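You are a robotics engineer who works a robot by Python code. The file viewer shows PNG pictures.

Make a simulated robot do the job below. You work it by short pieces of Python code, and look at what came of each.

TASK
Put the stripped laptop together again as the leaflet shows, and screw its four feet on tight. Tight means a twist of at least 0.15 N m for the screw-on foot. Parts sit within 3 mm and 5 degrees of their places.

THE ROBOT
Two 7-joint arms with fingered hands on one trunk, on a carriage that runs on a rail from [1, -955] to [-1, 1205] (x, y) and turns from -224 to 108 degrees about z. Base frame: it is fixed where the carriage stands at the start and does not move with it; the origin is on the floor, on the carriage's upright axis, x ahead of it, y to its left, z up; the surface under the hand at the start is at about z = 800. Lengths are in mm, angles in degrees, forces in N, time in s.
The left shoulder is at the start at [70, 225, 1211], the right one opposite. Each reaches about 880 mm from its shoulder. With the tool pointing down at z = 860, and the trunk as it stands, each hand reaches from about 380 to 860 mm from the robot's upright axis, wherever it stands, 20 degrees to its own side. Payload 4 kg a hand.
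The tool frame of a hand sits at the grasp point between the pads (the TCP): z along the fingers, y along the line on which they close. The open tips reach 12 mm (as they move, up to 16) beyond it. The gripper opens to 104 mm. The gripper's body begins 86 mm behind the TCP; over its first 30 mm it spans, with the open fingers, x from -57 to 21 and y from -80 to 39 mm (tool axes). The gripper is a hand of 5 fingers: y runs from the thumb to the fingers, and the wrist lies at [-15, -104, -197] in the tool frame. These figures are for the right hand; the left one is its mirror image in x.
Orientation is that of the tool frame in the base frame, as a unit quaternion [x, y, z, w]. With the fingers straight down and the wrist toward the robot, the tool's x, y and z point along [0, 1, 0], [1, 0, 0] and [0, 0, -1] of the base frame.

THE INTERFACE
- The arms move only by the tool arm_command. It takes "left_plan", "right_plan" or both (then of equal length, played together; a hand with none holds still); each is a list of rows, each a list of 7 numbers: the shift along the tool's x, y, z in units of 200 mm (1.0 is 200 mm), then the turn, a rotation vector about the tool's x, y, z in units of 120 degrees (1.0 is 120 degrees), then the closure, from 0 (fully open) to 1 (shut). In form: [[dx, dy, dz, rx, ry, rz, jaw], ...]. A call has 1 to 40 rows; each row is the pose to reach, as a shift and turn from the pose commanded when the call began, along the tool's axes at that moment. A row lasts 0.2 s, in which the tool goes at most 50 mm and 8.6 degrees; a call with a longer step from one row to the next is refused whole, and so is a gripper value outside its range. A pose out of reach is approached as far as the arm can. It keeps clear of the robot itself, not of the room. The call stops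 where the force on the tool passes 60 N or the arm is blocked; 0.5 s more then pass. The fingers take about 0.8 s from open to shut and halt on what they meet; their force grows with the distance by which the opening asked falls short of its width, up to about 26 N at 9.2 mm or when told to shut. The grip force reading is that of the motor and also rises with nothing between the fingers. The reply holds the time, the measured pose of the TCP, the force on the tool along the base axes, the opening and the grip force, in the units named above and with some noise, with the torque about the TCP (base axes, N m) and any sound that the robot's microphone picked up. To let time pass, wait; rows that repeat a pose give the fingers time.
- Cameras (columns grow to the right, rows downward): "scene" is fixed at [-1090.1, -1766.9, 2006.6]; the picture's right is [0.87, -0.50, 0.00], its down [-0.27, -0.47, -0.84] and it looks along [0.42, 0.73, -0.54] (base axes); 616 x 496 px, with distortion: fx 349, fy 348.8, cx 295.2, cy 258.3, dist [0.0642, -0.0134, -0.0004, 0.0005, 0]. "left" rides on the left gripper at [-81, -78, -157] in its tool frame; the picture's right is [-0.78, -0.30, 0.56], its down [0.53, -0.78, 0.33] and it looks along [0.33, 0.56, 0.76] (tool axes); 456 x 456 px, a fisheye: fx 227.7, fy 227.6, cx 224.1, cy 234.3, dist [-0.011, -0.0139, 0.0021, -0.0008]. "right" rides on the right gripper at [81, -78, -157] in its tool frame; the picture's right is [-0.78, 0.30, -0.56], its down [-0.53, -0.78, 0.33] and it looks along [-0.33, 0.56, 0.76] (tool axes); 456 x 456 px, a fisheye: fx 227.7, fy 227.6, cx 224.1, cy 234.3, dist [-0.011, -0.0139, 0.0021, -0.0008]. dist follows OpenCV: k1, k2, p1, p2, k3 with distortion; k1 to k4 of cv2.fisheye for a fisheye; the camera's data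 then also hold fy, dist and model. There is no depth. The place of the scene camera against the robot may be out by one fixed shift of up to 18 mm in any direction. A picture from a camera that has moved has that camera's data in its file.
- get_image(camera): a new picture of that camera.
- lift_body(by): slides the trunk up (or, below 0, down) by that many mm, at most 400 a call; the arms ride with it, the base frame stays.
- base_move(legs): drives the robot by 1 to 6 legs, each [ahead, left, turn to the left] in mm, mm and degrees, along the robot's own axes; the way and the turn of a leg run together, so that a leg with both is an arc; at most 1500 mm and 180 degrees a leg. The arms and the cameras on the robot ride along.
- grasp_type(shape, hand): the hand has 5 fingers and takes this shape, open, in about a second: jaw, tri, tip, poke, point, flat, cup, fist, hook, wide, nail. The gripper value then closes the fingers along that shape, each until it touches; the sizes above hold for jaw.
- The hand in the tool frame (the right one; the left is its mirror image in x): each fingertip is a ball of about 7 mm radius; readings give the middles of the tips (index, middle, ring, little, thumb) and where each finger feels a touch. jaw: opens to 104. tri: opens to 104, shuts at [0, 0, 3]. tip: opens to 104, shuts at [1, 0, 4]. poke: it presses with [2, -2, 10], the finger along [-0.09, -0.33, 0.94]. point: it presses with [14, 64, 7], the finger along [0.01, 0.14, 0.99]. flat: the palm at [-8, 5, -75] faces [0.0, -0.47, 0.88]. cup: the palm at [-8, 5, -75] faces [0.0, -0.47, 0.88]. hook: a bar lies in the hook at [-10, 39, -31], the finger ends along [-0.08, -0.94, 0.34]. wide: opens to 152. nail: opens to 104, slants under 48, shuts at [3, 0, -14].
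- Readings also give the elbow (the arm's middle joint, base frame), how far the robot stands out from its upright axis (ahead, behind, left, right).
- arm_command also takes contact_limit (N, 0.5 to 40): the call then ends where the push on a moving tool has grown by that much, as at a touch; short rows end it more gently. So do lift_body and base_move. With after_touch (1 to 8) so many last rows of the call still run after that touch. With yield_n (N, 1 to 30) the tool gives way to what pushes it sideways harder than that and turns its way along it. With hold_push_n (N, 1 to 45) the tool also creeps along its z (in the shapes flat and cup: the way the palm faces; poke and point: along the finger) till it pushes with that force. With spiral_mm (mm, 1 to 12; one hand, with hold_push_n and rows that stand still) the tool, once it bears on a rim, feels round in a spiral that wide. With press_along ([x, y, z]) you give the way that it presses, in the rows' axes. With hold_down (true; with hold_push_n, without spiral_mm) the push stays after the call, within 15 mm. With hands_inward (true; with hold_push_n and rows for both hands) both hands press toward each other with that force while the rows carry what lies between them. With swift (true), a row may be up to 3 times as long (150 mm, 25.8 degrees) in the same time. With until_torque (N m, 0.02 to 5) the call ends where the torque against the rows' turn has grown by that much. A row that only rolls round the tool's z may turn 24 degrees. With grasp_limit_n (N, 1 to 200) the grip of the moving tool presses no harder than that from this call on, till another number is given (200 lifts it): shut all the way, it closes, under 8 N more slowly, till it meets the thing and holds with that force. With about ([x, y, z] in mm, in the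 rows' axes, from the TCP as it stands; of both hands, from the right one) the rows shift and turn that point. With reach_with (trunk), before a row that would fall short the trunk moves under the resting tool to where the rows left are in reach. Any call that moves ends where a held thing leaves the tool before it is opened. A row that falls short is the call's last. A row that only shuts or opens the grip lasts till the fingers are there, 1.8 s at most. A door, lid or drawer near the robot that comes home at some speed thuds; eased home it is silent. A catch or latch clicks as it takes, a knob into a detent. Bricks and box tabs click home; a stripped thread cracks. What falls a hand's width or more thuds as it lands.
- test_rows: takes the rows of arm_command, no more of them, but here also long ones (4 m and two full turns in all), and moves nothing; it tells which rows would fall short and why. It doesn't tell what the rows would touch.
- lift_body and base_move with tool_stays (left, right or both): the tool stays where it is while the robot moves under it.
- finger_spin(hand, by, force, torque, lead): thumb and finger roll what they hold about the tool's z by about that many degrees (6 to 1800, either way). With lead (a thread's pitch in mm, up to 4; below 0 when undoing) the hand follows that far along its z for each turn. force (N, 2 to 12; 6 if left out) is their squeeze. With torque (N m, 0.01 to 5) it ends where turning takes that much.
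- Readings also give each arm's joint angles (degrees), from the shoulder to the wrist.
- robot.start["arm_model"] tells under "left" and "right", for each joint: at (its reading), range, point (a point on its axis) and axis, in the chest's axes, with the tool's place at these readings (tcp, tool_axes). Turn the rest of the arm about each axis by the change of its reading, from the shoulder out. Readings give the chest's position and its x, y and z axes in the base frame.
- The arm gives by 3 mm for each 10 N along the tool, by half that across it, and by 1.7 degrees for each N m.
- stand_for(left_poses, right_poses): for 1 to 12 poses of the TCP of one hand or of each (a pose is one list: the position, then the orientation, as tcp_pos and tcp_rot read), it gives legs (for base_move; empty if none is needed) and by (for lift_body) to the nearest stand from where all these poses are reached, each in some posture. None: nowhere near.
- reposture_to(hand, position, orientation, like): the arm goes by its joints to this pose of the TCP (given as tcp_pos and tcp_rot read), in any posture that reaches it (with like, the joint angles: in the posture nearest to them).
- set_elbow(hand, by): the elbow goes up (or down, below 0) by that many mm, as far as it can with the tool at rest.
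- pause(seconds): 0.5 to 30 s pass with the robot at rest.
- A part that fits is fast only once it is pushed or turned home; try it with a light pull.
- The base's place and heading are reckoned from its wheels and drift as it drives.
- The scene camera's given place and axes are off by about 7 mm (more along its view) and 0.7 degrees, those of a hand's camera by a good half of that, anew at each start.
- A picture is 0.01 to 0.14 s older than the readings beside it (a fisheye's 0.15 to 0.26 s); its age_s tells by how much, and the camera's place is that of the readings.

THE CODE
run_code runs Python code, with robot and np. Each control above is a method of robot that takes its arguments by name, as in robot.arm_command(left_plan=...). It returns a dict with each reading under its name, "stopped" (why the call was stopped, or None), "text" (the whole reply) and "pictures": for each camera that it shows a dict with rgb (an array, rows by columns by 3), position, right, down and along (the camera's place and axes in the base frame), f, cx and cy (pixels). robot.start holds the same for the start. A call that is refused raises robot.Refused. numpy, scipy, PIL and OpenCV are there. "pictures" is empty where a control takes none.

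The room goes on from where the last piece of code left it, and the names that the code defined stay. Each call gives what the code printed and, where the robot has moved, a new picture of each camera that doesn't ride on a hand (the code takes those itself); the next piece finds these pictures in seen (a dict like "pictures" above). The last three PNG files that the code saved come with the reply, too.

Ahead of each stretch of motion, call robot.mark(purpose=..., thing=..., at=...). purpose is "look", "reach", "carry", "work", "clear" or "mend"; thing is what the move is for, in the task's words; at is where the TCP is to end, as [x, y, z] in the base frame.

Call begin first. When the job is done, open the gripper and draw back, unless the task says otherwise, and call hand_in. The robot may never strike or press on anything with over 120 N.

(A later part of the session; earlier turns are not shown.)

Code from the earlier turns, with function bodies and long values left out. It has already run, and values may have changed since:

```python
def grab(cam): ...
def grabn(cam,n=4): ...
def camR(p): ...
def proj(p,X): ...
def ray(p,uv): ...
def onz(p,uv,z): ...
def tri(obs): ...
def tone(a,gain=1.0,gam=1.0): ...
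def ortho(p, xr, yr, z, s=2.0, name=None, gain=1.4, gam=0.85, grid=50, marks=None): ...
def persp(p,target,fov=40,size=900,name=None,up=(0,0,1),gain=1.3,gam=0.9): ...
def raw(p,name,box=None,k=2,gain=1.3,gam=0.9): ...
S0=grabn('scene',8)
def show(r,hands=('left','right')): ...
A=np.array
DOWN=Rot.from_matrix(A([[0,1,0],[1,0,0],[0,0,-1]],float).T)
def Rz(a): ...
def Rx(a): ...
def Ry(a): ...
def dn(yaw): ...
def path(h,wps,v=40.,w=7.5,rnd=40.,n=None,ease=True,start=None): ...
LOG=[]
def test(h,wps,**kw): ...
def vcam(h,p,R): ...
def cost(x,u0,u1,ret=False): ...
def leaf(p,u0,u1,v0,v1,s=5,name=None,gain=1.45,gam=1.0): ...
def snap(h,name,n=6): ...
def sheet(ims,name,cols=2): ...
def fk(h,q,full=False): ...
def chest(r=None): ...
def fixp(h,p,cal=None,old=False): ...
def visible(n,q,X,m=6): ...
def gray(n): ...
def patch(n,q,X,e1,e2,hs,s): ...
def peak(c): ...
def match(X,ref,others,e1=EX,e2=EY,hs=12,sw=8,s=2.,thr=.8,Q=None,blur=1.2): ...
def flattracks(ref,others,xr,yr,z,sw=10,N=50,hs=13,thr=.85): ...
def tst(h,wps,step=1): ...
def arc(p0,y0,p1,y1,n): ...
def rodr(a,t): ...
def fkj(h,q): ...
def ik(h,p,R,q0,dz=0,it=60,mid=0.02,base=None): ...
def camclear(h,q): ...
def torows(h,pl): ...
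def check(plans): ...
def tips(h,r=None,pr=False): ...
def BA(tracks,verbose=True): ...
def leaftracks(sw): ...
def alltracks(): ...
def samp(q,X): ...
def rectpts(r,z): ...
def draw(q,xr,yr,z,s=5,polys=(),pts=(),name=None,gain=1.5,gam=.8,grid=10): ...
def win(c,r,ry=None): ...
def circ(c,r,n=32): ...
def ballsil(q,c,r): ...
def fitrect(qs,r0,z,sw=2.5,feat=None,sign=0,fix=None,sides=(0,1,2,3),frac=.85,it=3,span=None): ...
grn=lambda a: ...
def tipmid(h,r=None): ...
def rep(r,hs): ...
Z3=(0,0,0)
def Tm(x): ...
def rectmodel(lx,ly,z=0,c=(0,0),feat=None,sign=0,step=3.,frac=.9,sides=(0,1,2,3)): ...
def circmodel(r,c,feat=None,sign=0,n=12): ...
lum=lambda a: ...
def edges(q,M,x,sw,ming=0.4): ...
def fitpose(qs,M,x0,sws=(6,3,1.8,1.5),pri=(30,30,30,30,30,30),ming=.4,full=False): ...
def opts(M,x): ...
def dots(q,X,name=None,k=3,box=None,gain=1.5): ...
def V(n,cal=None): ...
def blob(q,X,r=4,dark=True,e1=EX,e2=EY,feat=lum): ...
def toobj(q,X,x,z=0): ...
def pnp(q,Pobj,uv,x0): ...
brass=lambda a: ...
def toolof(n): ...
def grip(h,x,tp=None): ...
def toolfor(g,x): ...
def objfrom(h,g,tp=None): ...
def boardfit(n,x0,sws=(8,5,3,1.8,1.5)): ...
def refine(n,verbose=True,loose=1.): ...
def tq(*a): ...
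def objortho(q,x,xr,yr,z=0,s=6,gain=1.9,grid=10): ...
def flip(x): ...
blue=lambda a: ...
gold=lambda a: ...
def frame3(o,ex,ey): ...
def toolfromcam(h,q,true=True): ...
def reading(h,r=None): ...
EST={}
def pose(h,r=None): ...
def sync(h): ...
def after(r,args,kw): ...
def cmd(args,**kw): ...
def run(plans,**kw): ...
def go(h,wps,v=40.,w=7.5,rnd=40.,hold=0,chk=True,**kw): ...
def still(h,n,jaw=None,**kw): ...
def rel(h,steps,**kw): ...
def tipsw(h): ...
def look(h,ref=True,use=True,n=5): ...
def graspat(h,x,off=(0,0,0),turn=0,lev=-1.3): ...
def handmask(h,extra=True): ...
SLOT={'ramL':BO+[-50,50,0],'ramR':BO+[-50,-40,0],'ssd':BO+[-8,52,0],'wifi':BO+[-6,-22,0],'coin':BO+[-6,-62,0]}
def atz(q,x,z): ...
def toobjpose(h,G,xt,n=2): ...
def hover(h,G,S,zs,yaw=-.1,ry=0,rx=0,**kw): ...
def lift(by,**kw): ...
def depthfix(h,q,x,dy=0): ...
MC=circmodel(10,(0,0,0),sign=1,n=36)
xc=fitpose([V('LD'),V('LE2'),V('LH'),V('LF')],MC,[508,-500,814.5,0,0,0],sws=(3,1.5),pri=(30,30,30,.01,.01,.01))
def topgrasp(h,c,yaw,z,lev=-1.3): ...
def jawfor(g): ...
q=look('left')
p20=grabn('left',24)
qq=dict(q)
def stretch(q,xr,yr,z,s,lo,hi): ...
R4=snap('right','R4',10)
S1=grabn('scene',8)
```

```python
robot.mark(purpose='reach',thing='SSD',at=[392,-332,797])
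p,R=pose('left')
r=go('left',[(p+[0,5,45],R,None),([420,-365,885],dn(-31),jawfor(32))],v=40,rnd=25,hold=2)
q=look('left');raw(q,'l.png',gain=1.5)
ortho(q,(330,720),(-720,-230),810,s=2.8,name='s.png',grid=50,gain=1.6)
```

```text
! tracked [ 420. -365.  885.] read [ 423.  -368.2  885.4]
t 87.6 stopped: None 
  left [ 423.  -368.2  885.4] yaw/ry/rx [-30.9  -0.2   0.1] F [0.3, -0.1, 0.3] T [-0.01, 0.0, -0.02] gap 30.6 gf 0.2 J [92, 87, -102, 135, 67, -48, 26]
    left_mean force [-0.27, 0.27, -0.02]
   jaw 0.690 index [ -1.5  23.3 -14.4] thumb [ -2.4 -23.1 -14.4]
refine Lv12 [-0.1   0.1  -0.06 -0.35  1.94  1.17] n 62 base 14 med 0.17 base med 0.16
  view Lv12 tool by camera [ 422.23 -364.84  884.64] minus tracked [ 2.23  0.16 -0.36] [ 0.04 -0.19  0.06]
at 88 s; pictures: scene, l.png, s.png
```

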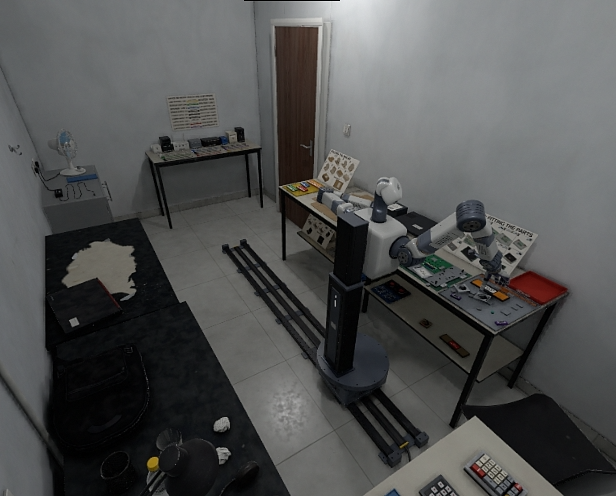

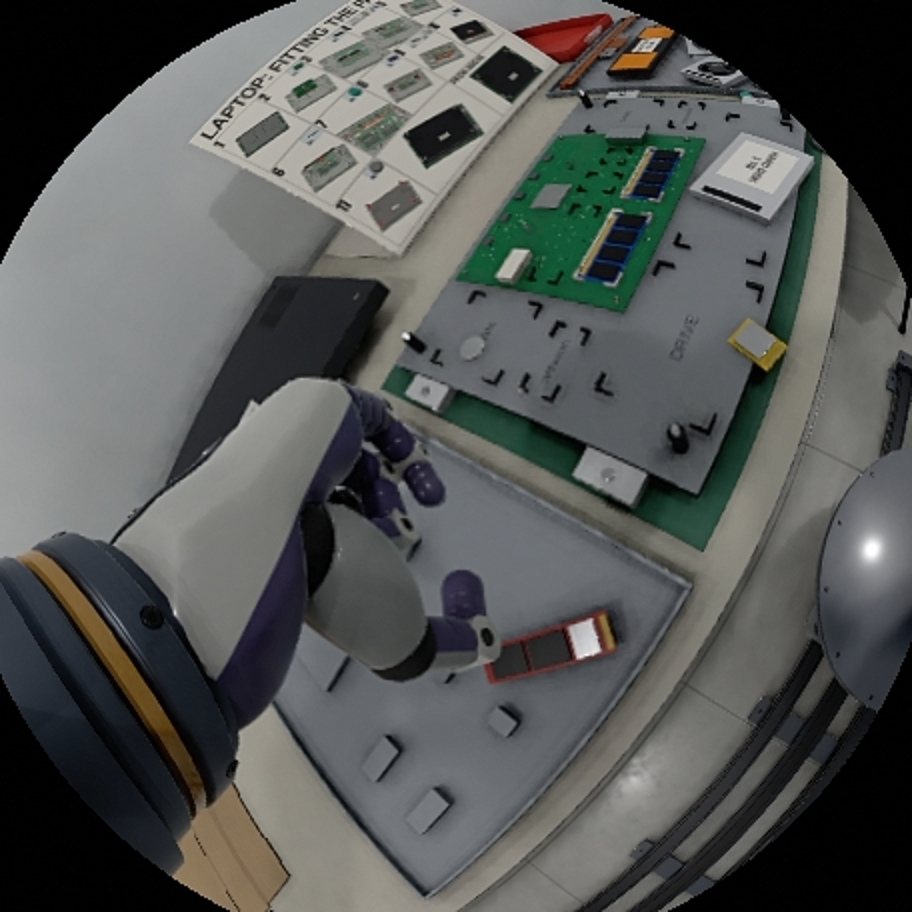

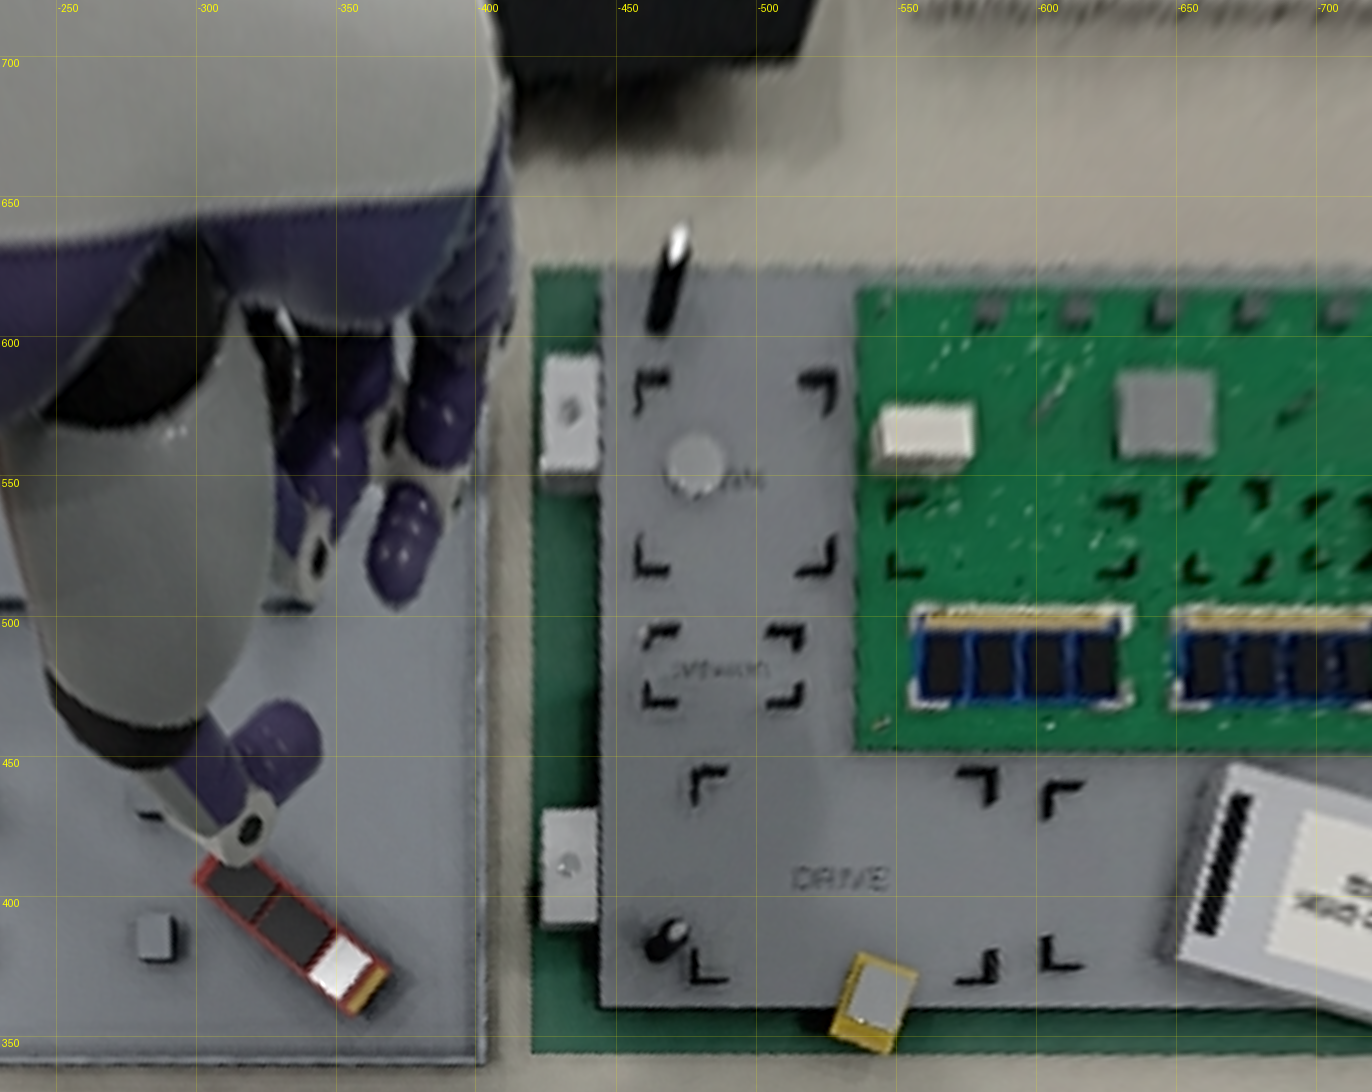

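```python
for a,b in (((404,-291),(405,-299)),((373,-382),(374.5,-368.5)),((358,-364),(357,-355))):
    print(tq(('Lv1',*a,811),('Lv12',*b,810)))
sheet([persp(V(n),(390,-332,808),fov=f,size=700,gain=2) for n,f in(('Lv1',22),('Lv7',17),('Lv12',26),('LE2',26))],'s.png')
```

```text
(array([ 406.71, -297.28,  805.74]), np.float64(0.0))
(array([ 371.39, -369.42,  818.44]), np.float64(0.7))
(array([ 356.33, -355.92,  815.89]), np.float64(0.4))
at 88 s; pictures: s.png
```

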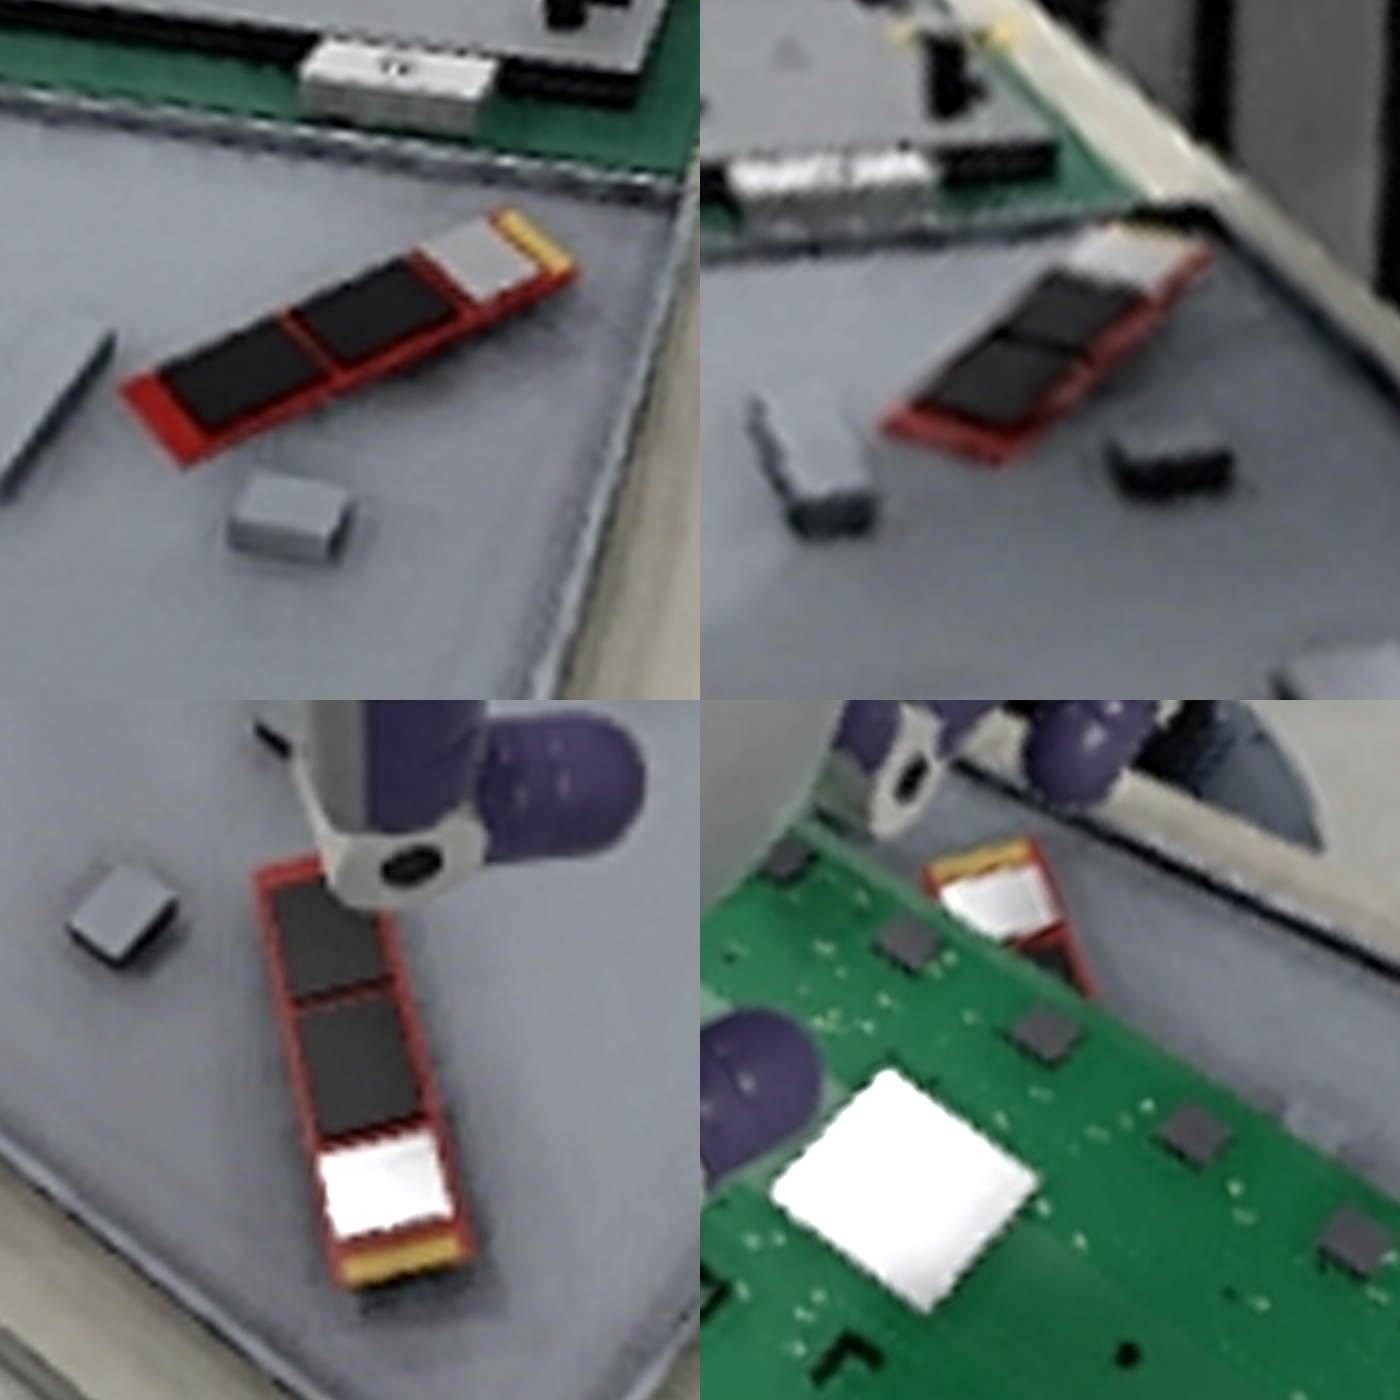

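```python
red=lambda a:a[...,0]-(a[...,1]+a[...,2])/2
MS=rectmodel(22,80,feat=red,sign=1,step=2)
c1,c2,c3=A([406.7,-297.3,805.7]),A([371.4,-369.4,818.4]),A([356.3,-355.9,815.9])
xs=frame3((c1+c2)/2,c2-c3,c1-c3);print(xs)
xs=fitpose([V('Lv12'),V('Lv1'),V('Lv7')],MS,xs,sws=(3,2,1.2))
pa,Ra=graspat('left',xs,(0,0,-5.5));up=Tm(xs)[1].apply([0,0,1]);print(pa,up)
r=go('left',[(pa+up*40,Ra,None),(pa+up*17,Ra,None)],v=30,hold=2)
q=look('left')
xs2=fitpose([q,V('Lv12'),V('Lv1'),V('Lv7')],MS,xs,sws=(3,2,1.2))
xs3=fitpose([q],MS,xs2,sws=(3,2,1.2),pri=(30,30,.1,30,.5,.5))
sheet([draw(objortho(k,xs2,0,0),(-25,25),(-50,50),0,s=9,gain=2,polys=[rectpts((0,0,0,22,80),0)],grid=5) for k in(q,V('Lv12'),V('Lv1'),V('Lv7'))],'s.png')
```

```text
[ 389.05 -333.35  812.05  -42.28   -0.32  -10.14]
fit [ 388.99 -333.23  811.38  -40.41   -1.69  -10.86] n 262 med 0.14 inl 0.98
[ 391.39 -334.68  799.01] [-0.03  0.19  0.98]
   ! tracked [ 390.89 -331.48  815.7 ] read [ 388.5 -336.   815.8]
t 89.1 stopped: None 
  left [ 388.5 -336.   815.8] yaw/ry/rx [-40.4  -2.9 -11.7] F [-0.5, -0.7, 0.5] T [-0.05, 0.01, 0.0] gap 30.6 gf 0.1 J [82, 96, -111, 127, 97, -21, -22]
    left_mean force [-0.07, -0.35, -0.21]
   jaw 0.690 index [ -1.5  23.3 -14.4] thumb [ -1.8 -24.4 -15. ]
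refine Lv13 [ 0.09  0.03 -0.03 -1.32  2.31  0.17] n 49 base 1 med 0.13 base med 0.67
  view Lv13 tool by camera [ 389.22 -333.6   815.88] minus tracked [-1.67 -2.12  0.17] [-0.   -0.01  0.19]
fit [ 388.99 -333.38  811.44  -40.27   -2.46  -11.51] n 326 med 0.18 inl 1.00
fit [ 388.93 -334.1   811.45  -40.67   -2.74  -11.75] n 67 med 0.19 inl 0.99
at 89 s; pictures: scene, s.png
```

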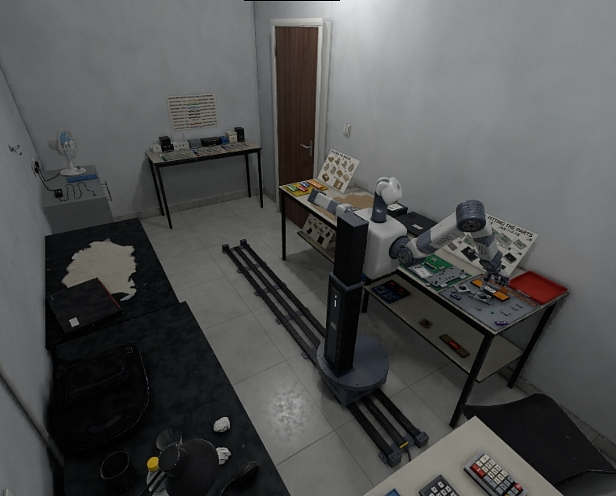

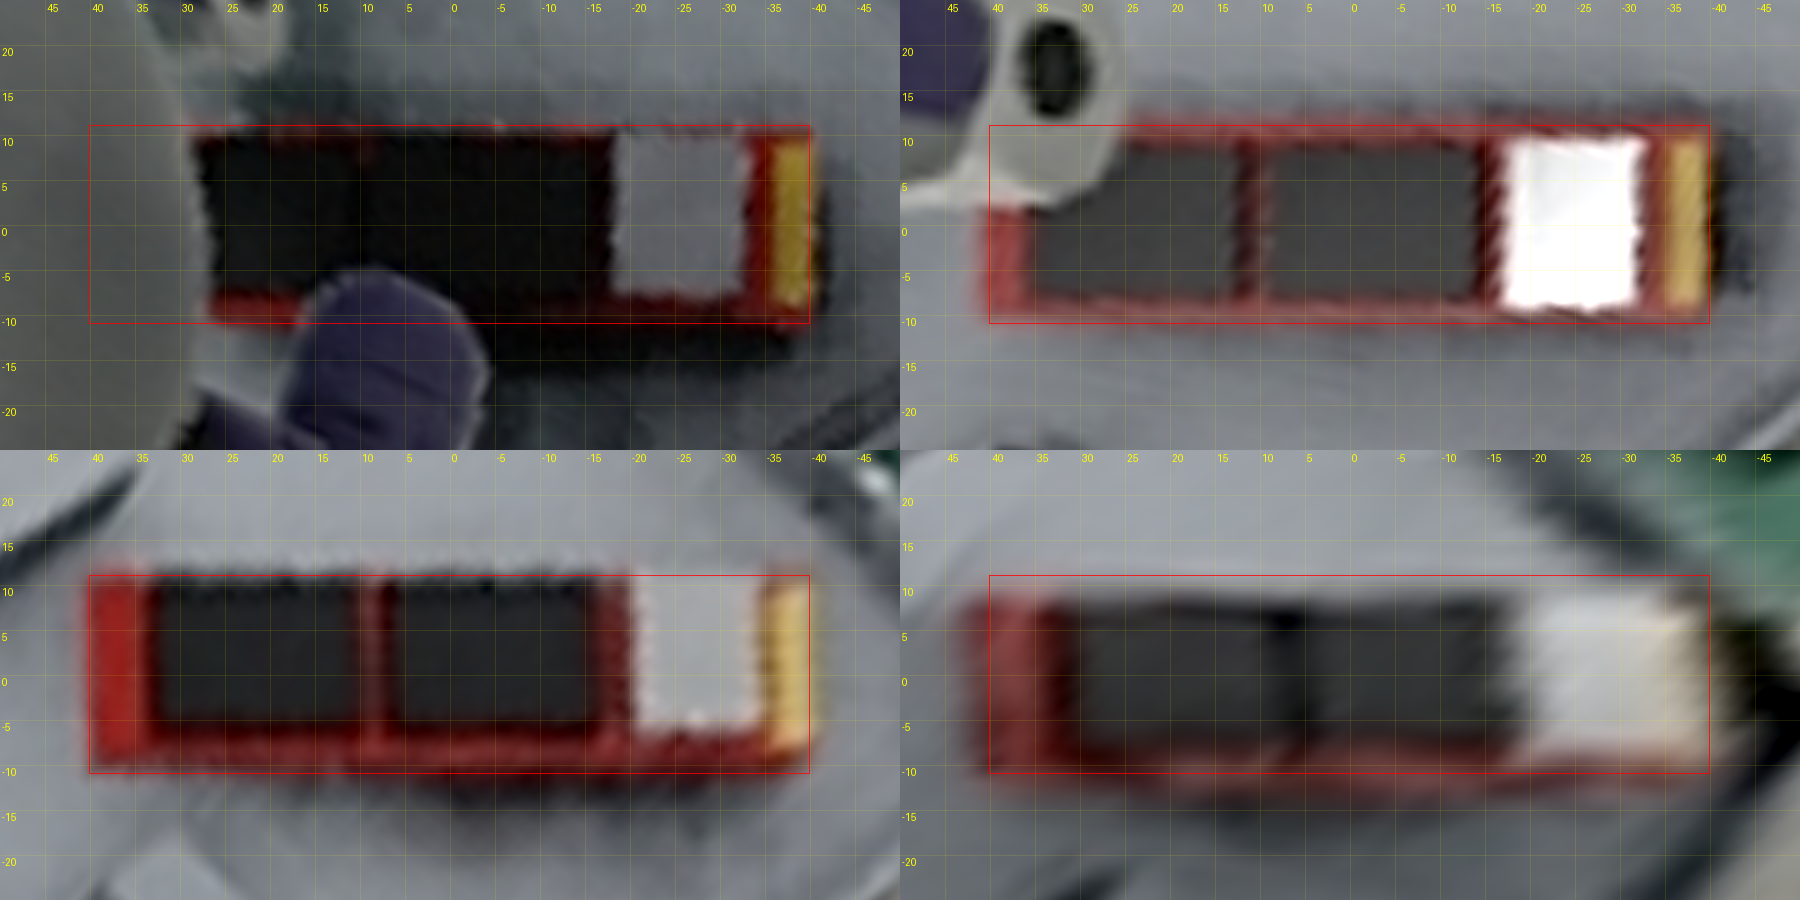

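```python
xs=xs3
pa,Ra=graspat('left',xs,(0,0,-6.2));up=Tm(xs)[1].apply([0,0,1])
r=go('left',[(pa+up*8,Ra,None),(pa,Ra,None)],v=8,rnd=4,contact_limit=2.5)
r=still('left',1,jaw=1.,grasp_limit_n=4)
q=look('left',use=False);raw(q,'l.png',k=5,box=(170,200,310,340),gain=2)
x1=fitpose([q],MS,xs,sws=(4,2,1.2),pri=(30,30,1,30,2,2))
x1b,o=depthfix('left',q,x1);print(grip('left',x1,q['tool'])[0],o)
```

```text
t 90.6 stopped: stopped in row 4 (left hand): the force on the tool changed by as much as was asked; the commanded pose now lies on the row's line, as far along as the tool got 
  left [ 391.5 -337.4  802.3] yaw/ry/rx [-40.5  -3.9 -12.4] F [0.8, 0.2, 0.6] T [0.03, 0.02, -0.02] gap 31.6 gf 0.1 J [80, 95, -113, 125, 98, -17, -25]
    left_touch [None, None, None, None, [1.7, -47.4, -10.8]]
   jaw 0.690 index [ -1.5  23.3 -14.4] thumb [ -1.8 -24.4 -15. ]
t 91.9 stopped: None 
  left [ 391.3 -336.9  802.8] yaw/ry/rx [-40.6  -4.  -12.5] F [1.0, 1.3, 3.1] T [-0.02, 0.02, -0.01] gap 15.7 gf 3.4 J [80, 95, -113, 125, 99, -17, -25]
    left_mean force [-0.06, 0.27, 1.17]
    left_touch [[-1.7, 8.9, -8.7], None, None, None, [-3.0, -11.9, -12.1]]
   jaw 1.000 index [ -3.1  14.5 -13.3] thumb [ -2.2 -17.3 -15. ]
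refine Lv14 [-0.01 -0.05  0.05 -0.99  1.61  0.57] n 55 base 6 med 0.16 base med 0.4
  view Lv14 tool by camera [ 391.25 -335.03  801.6 ] minus tracked [-0.64  2.06 -1.58] [0.03 0.01 0.13]
fit [ 387.28 -332.9   811.69  -40.34   -3.48  -12.48] n 55 med 0.16 inl 0.98
[ -2.16  -2.44 -10.56] [-1.12 -1.4  -8.54]
at 92 s; pictures: scene, l.png
```

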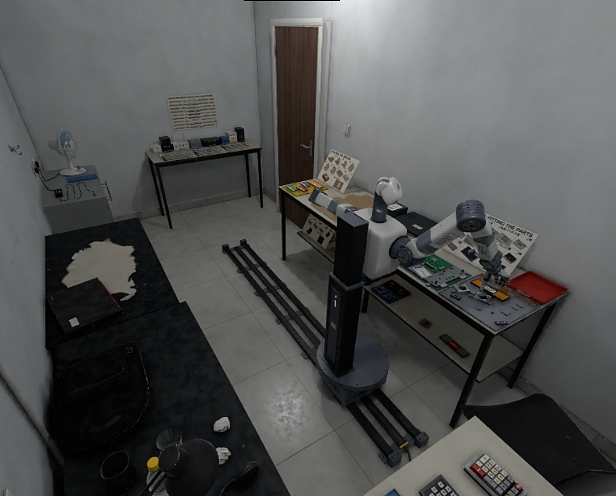

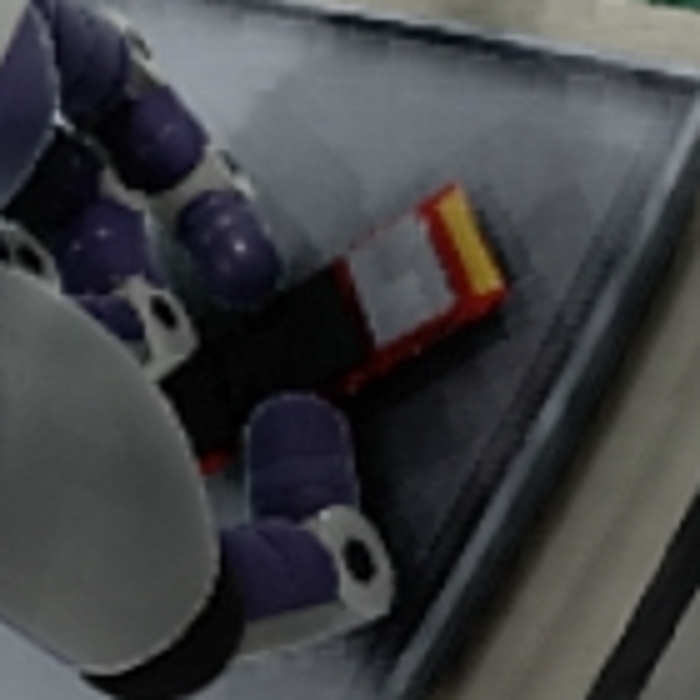

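```python
x1=(x1+x1b)/2;G=grip('left',x1,q['tool']);EST['left']=q['tool']
S=SLOT['ssd']
pT,RT=toolfor(G,[S[0],S[1],823.5,-.1,0,0]);print(pT,(RT*DOWN.inv()).as_euler('zyx',degrees=True))
robot.mark(purpose='carry',thing='SSD',at=[*map(float,pT-[0,0,5])])
p,R=pose('left')
pl=[(p+up*d,R,1.) for d in(5,16)]
pl+=path('left',[(p+[12,-25,52],Rz(5)*R),(pT+[-25,60,38],Rz(-5)*RT),(pT+[0,0,14],RT),(pT,RT)],v=48,w=8.2,rnd=30,start=pl[-1]);pl+=[pl[-1]]*1
check({'left':pl});r=run({'left':pl})
q=look('left')
x2=fitpose([q],MS,objfrom('left',G),sws=(4,2,1.2),pri=(30,30,.5,30,2,2))
x2b,o=depthfix('left',q,x2);print(x2b,o)
draw(q,*win(S,25,55),818.5,s=12,polys=[rectpts((*x2[:2],x2[3],22,80),x2[2]),rectpts((*S[:2],0,23.2,81.2),818.5)],name='s.png',gain=2.2,grid=5)
```

```text
[ 522.66 -584.2   813.97] [-0.18 -0.19  0.42]
t 94.7 stopped: None 
  left [ 522.  -585.7  812.7] yaw/ry/rx [-0.5  0.1 -0.1] F [0.6, 0.7, 0.1] T [0.04, -0.02, -0.02] gap 17.2 gf 4.1 J [80, 31, -100, 113, 38, -79, 92]
    left_touch [[0.0, 9.6, -8.7], None, None, None, [-3.3, -12.3, -10.8]]
   jaw 1.000 index [ -2.9  13.7 -14. ] thumb [ -2.7 -17.8 -15. ]
refine Lv15 [ 0.21 -0.01 -0.08 -1.16 -0.8  -1.08] n 29 base 7 med 0.38 base med 0.26
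  view Lv15 tool by camera [ 522.02 -585.2   814.45] minus tracked [-0.63 -1.    0.48] [-0.33  0.49 -0.23]
fit [ 519.81 -587.55  823.97    0.66    1.62   -0.56] n 48 med 0.20 inl 0.88
[ 520.   -587.36  823.6     0.66    1.62   -0.56] [-2.17 -2.05 -9.14]
at 95 s; pictures: scene, s.png
```

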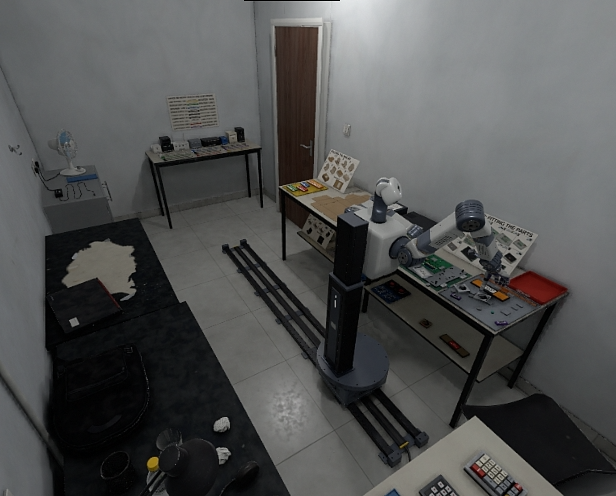

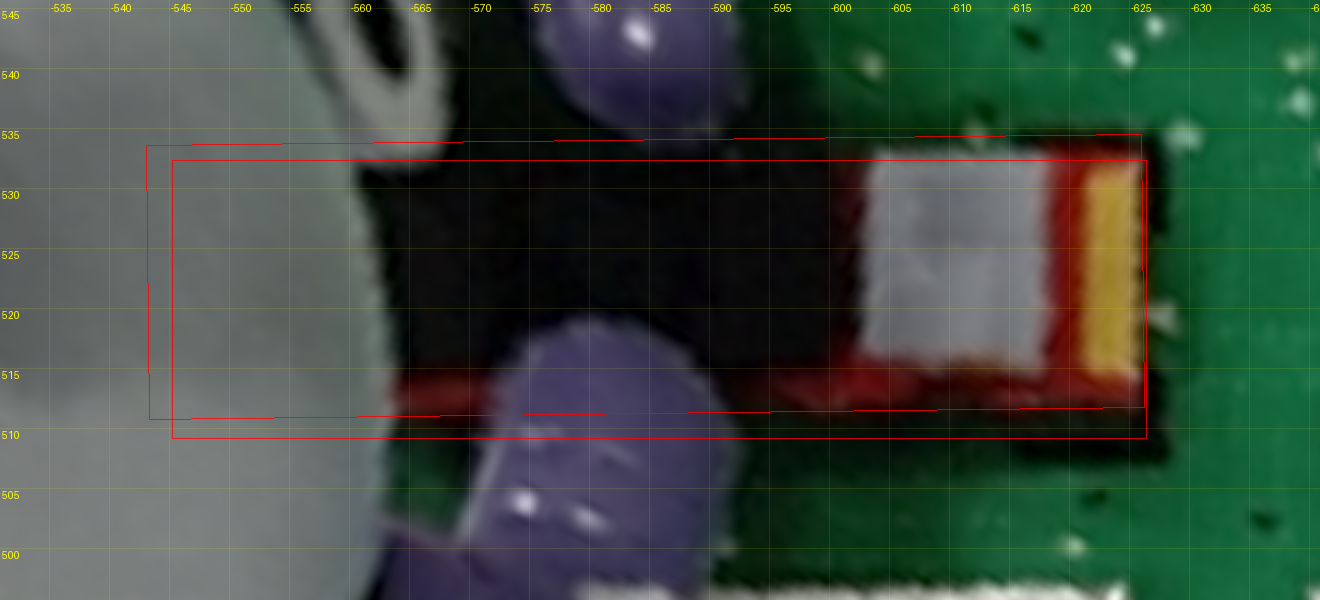

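```python
d=A([.4,1.1,0]);w=(0,0,-.6)
r=rel('left',[(d+[0,0,-z],w,None) for z in(1.5,3,4.5,6)],contact_limit=2.5)
q=look('left')
x2=fitpose([q],MS,objfrom('left',G),sws=(2,1.2),pri=(30,30,.5,30,2,2))
draw(q,*win(S,25,55),818.5,s=12,polys=[rectpts((*S[:2],0,23.2,81.2),818.5)],name='s.png',gain=2.2,grid=5)
```

```text
t 96.2 stopped: stopped in row 4 (left hand): the force on the tool changed by as much as was asked; the commanded pose now lies on the row's line, as far along as the tool got 
  left [ 522.  -585.5  810.7] yaw/ry/rx [-1.1 -0.   0.2] F [0.7, 0.6, 0.2] T [-0.01, 0.03, -0.01] gap 17.2 gf 3.7 J [80, 31, -100, 113, 38, -78, 92]
    left_touch [[-0.8, 9.5, -10.0], None, None, None, [-3.2, -13.4, -11.2]]
   jaw 1.000 index [ -2.9  13.7 -14. ] thumb [ -2.7 -17.8 -15. ]
refine Lv16 [-0.06 -0.08 -0.12  0.34  0.14  0.99] n 28 base 6 med 0.32 base med 0.26
  view Lv16 tool by camera [ 522.61 -584.33  810.09] minus tracked [ 0.53  0.54 -0.83] [-0.1   0.08 -0.04]
fit [ 519.91 -586.35  819.62    0.55    0.96   -0.05] n 56 med 0.16 inl 0.95
at 96 s; pictures: scene, s.png
```

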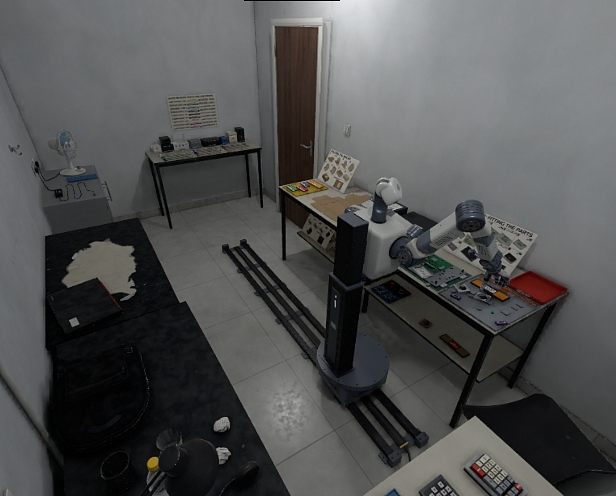

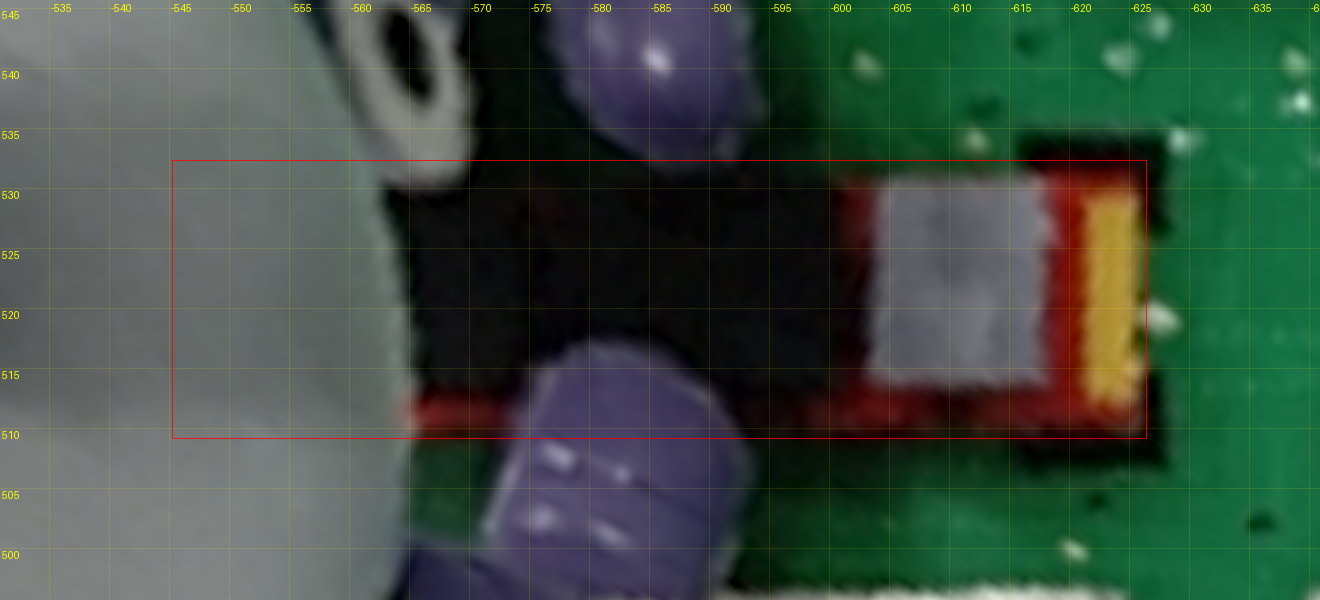

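```python
r=rel('left',[((.4,0,0),Z3,None),((.4,0,0),Z3,jawfor(27)),((.4,0,4),Z3,jawfor(27)),((.4,0,8),(0,-3,0),jawfor(25)),((.4,0,8),(0,-3,0),.97)])
q=look('left')
x2=fitpose([q],MS,[S[0],S[1],818,0,0,0],sws=(2,1.2),pri=(30,30,.5,30,2,2))
draw(q,*win(S,25,55),818.5,s=12,polys=[rectpts((*S[:2],0,23.2,81.2),818.5)],name='s.png',gain=2.2,grid=5)
```

```text
t 99.5 stopped: None 
  left [ 523.6 -585.7  819.5] yaw/ry/rx [-1.1 -2.9  0.1] F [0.8, -0.2, -0.2] T [0.01, 0.0, -0.02] gap 4.0 gf 0.1 J [80, 31, -100, 115, 35, -80, 93]
   jaw 0.970 index [ -4.6   7.9 -14.4] thumb [ -2.9  -9.6 -16.1]
refine Lv17 [-0.08 -0.05  0.07  0.89 -0.06  1.68] n 31 base 7 med 0.29 base med 0.24
  view Lv17 tool by camera [ 521.83 -584.58  818.78] minus tracked [-1.18 -0.26  0.68] [0.03 0.19 0.04]
fit [ 520.47 -585.84  818.13   -0.88   -2.62   -1.  ] n 66 med 0.17 inl 0.95
at 100 s; pictures: scene, s.png
```

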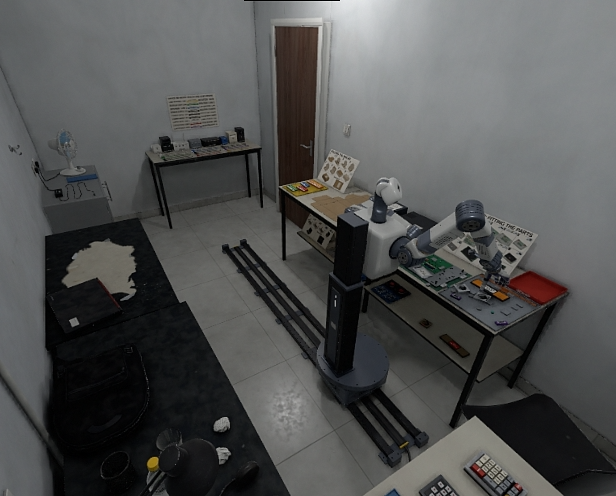

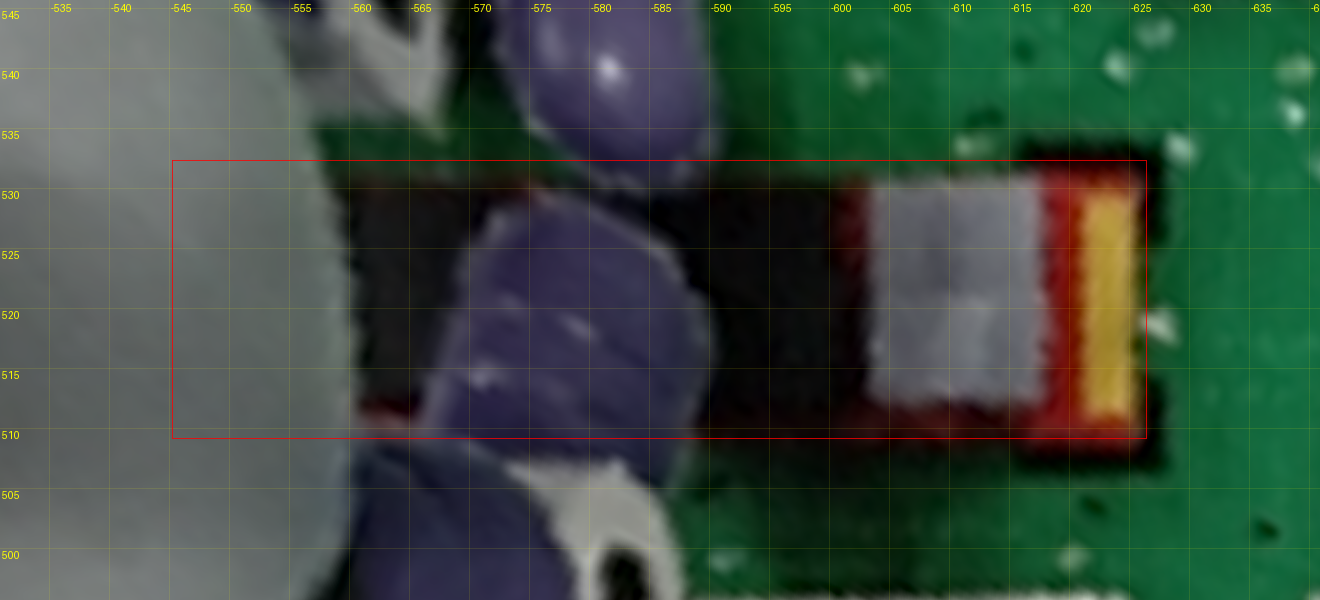

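```python
robot.mark(purpose='work',thing='SSD',at=[522,-585,812])
r=rel('left',[((0,0,-z),Z3,None) for z in(3,5,6.5,8,9.5,11,12.5)],contact_limit=9)
q=look('left');print(tipsw('left')[[0,4]])
draw(q,*win(S,25,55),818.5,s=12,polys=[rectpts((*S[:2],0,23.2,81.2),818.5)],name='s.png',gain=2.2,grid=5)
xc=fitpose([V('Lv12')],MC,[549,-477,815,0,0,0],sws=(4,2,1.5),pri=(30,30,.01,.01,.01,.01))
draw(V('Lv12'),*win(xc,45),815,s=8,polys=[circ(xc[:3],10)],name='l.png')
```

```text
t 101.6 stopped: stopped in row 7 (left hand): the force on the tool changed by as much as was asked; the commanded pose now lies on the row's line, as far along as the tool got ['heard: snap']
  left [ 522.5 -585.6  813.4] yaw/ry/rx [-1.1 -3.2 -0.1] F [-0.8, -0.2, 3.7] T [-0.01, 0.02, 0.02] gap 3.3 gf 0.1 J [79, 31, -100, 115, 34, -80, 94]
    left_touch [[-7.2, 5.7, -6.7], None, None, None, [-1.9, -8.8, -7.0]]
   jaw 0.970 index [ -3.5   9.  -12.7] thumb [ -2.2  -9.1 -14.9]
refine Lv18 [ 0.01 -0.04  0.07  0.05  0.81  0.63] n 30 base 7 med 0.29 base med 0.31
  view Lv18 tool by camera [ 522.55 -585.25  812.6 ] minus tracked [-0.13  0.41 -0.85] [-0.07  0.1   0.07]
[[ 530.82 -588.87  825.76]
 [ 512.66 -587.26  827.02]]
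fit [ 548.88 -476.83  815.      0.     -0.      0.  ] n 36 med 0.17 inl 1.00
at 102 s; pictures: scene, s.png, l.png
```

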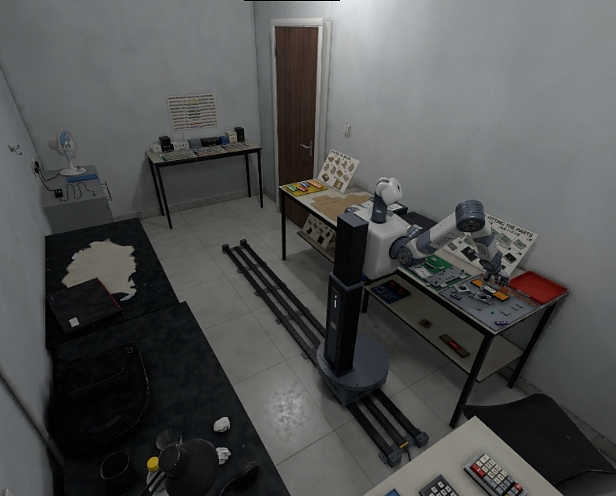

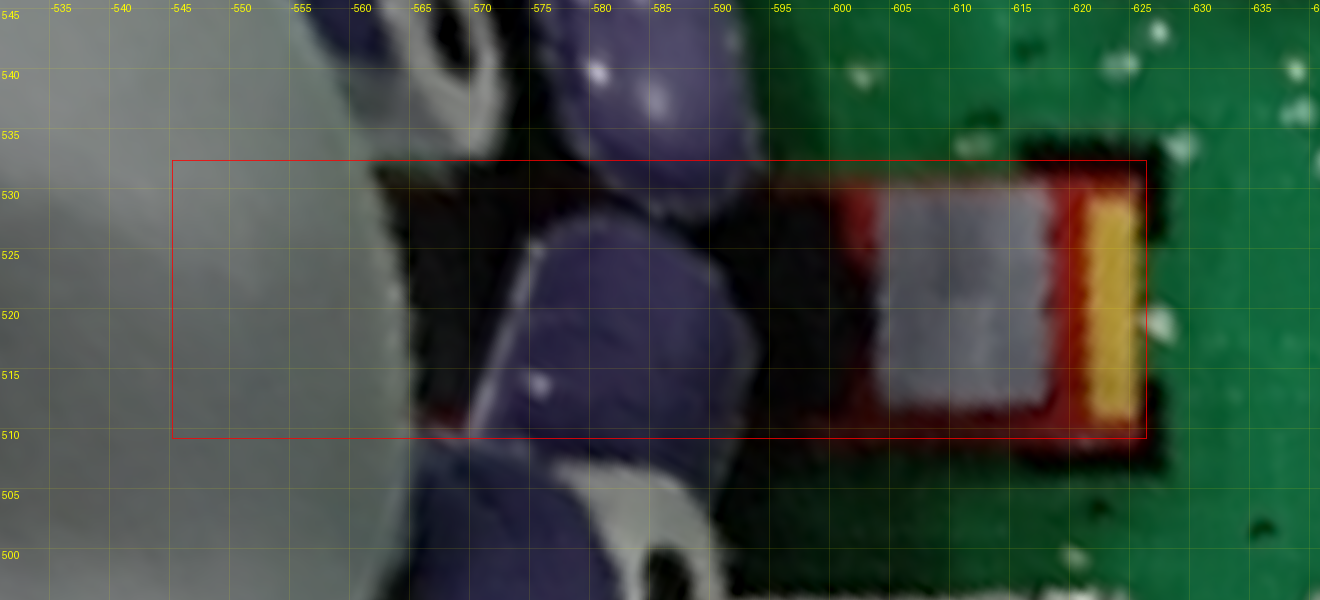

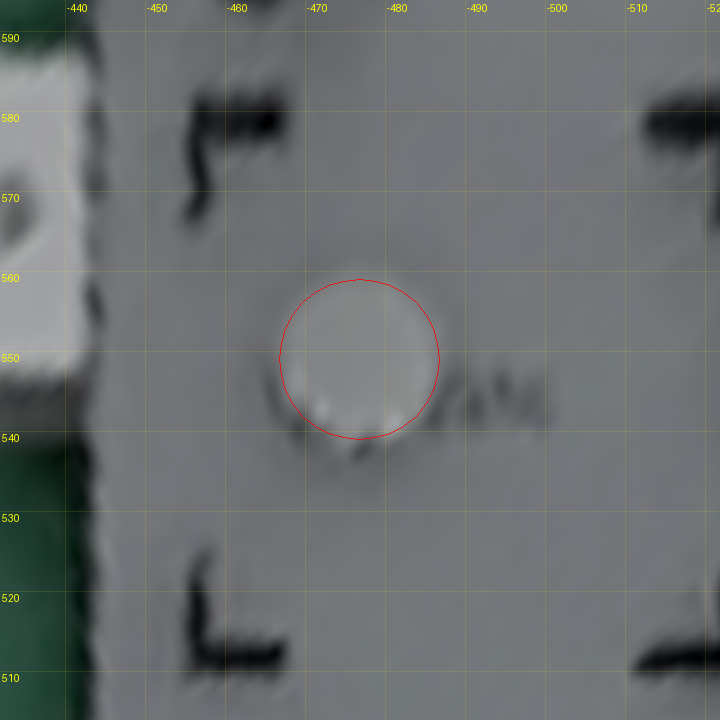

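```python
pa,Ra=topgrasp('left',xc,-5,811.5)
robot.mark(purpose='reach',thing='coin cell',at=[*map(float,pa)])
p,R=pose('left')
r=go('left',[(p+[0,2,32],R,.9),(pa+[-3,-6,42],Ra,jawfor(27)),(pa+[0,0,11],Ra,jawfor(27))],v=32,rnd=16,hold=2)
q=look('left')
xc2=fitpose([q],MC,xc,sws=(3,1.5),pri=(30,30,.05,.01,.01,.01))
T=tipsw('left');print(T[[0,4]])
draw(q,*win(xc,40),xc[2],s=10,polys=[circ(xc[:3],10)],gain=1.8,grid=5,name='s.png');raw(q,'l.png',gain=1.6)
```

```text
t 103.5 stopped: None 
  left [ 551.  -475.5  817.9] yaw/ry/rx [-5.3 -1.6  0.1] F [1.1, -0.2, -0.3] T [0.02, 0.05, 0.01] gap 26.6 gf 0.0 J [79, 49, -99, 115, 38, -64, 76]
    left_mean force [0.19, 0.1, -0.24]
   jaw 0.736 index [ -2.   21.4 -13.7] thumb [ -2.1 -20.9 -15.2]
refine Lv19 [ 0.1  -0.03 -0.02 -1.57 -0.37  1.  ] n 17 base 3 med 0.56 base med 0.4
  view Lv19 tool by camera [ 551.27 -473.88  816.53] minus tracked [1.27 1.05 1.01] [ 0.27 -0.13 -0.21]
fit [ 549.2  -476.74  815.     -0.     -0.      0.  ] n 35 med 0.17 inl 0.83
[[ 572.06 -477.85  830.75]
 [ 529.9  -474.11  831.21]]
at 104 s; pictures: scene, s.png, l.png
```

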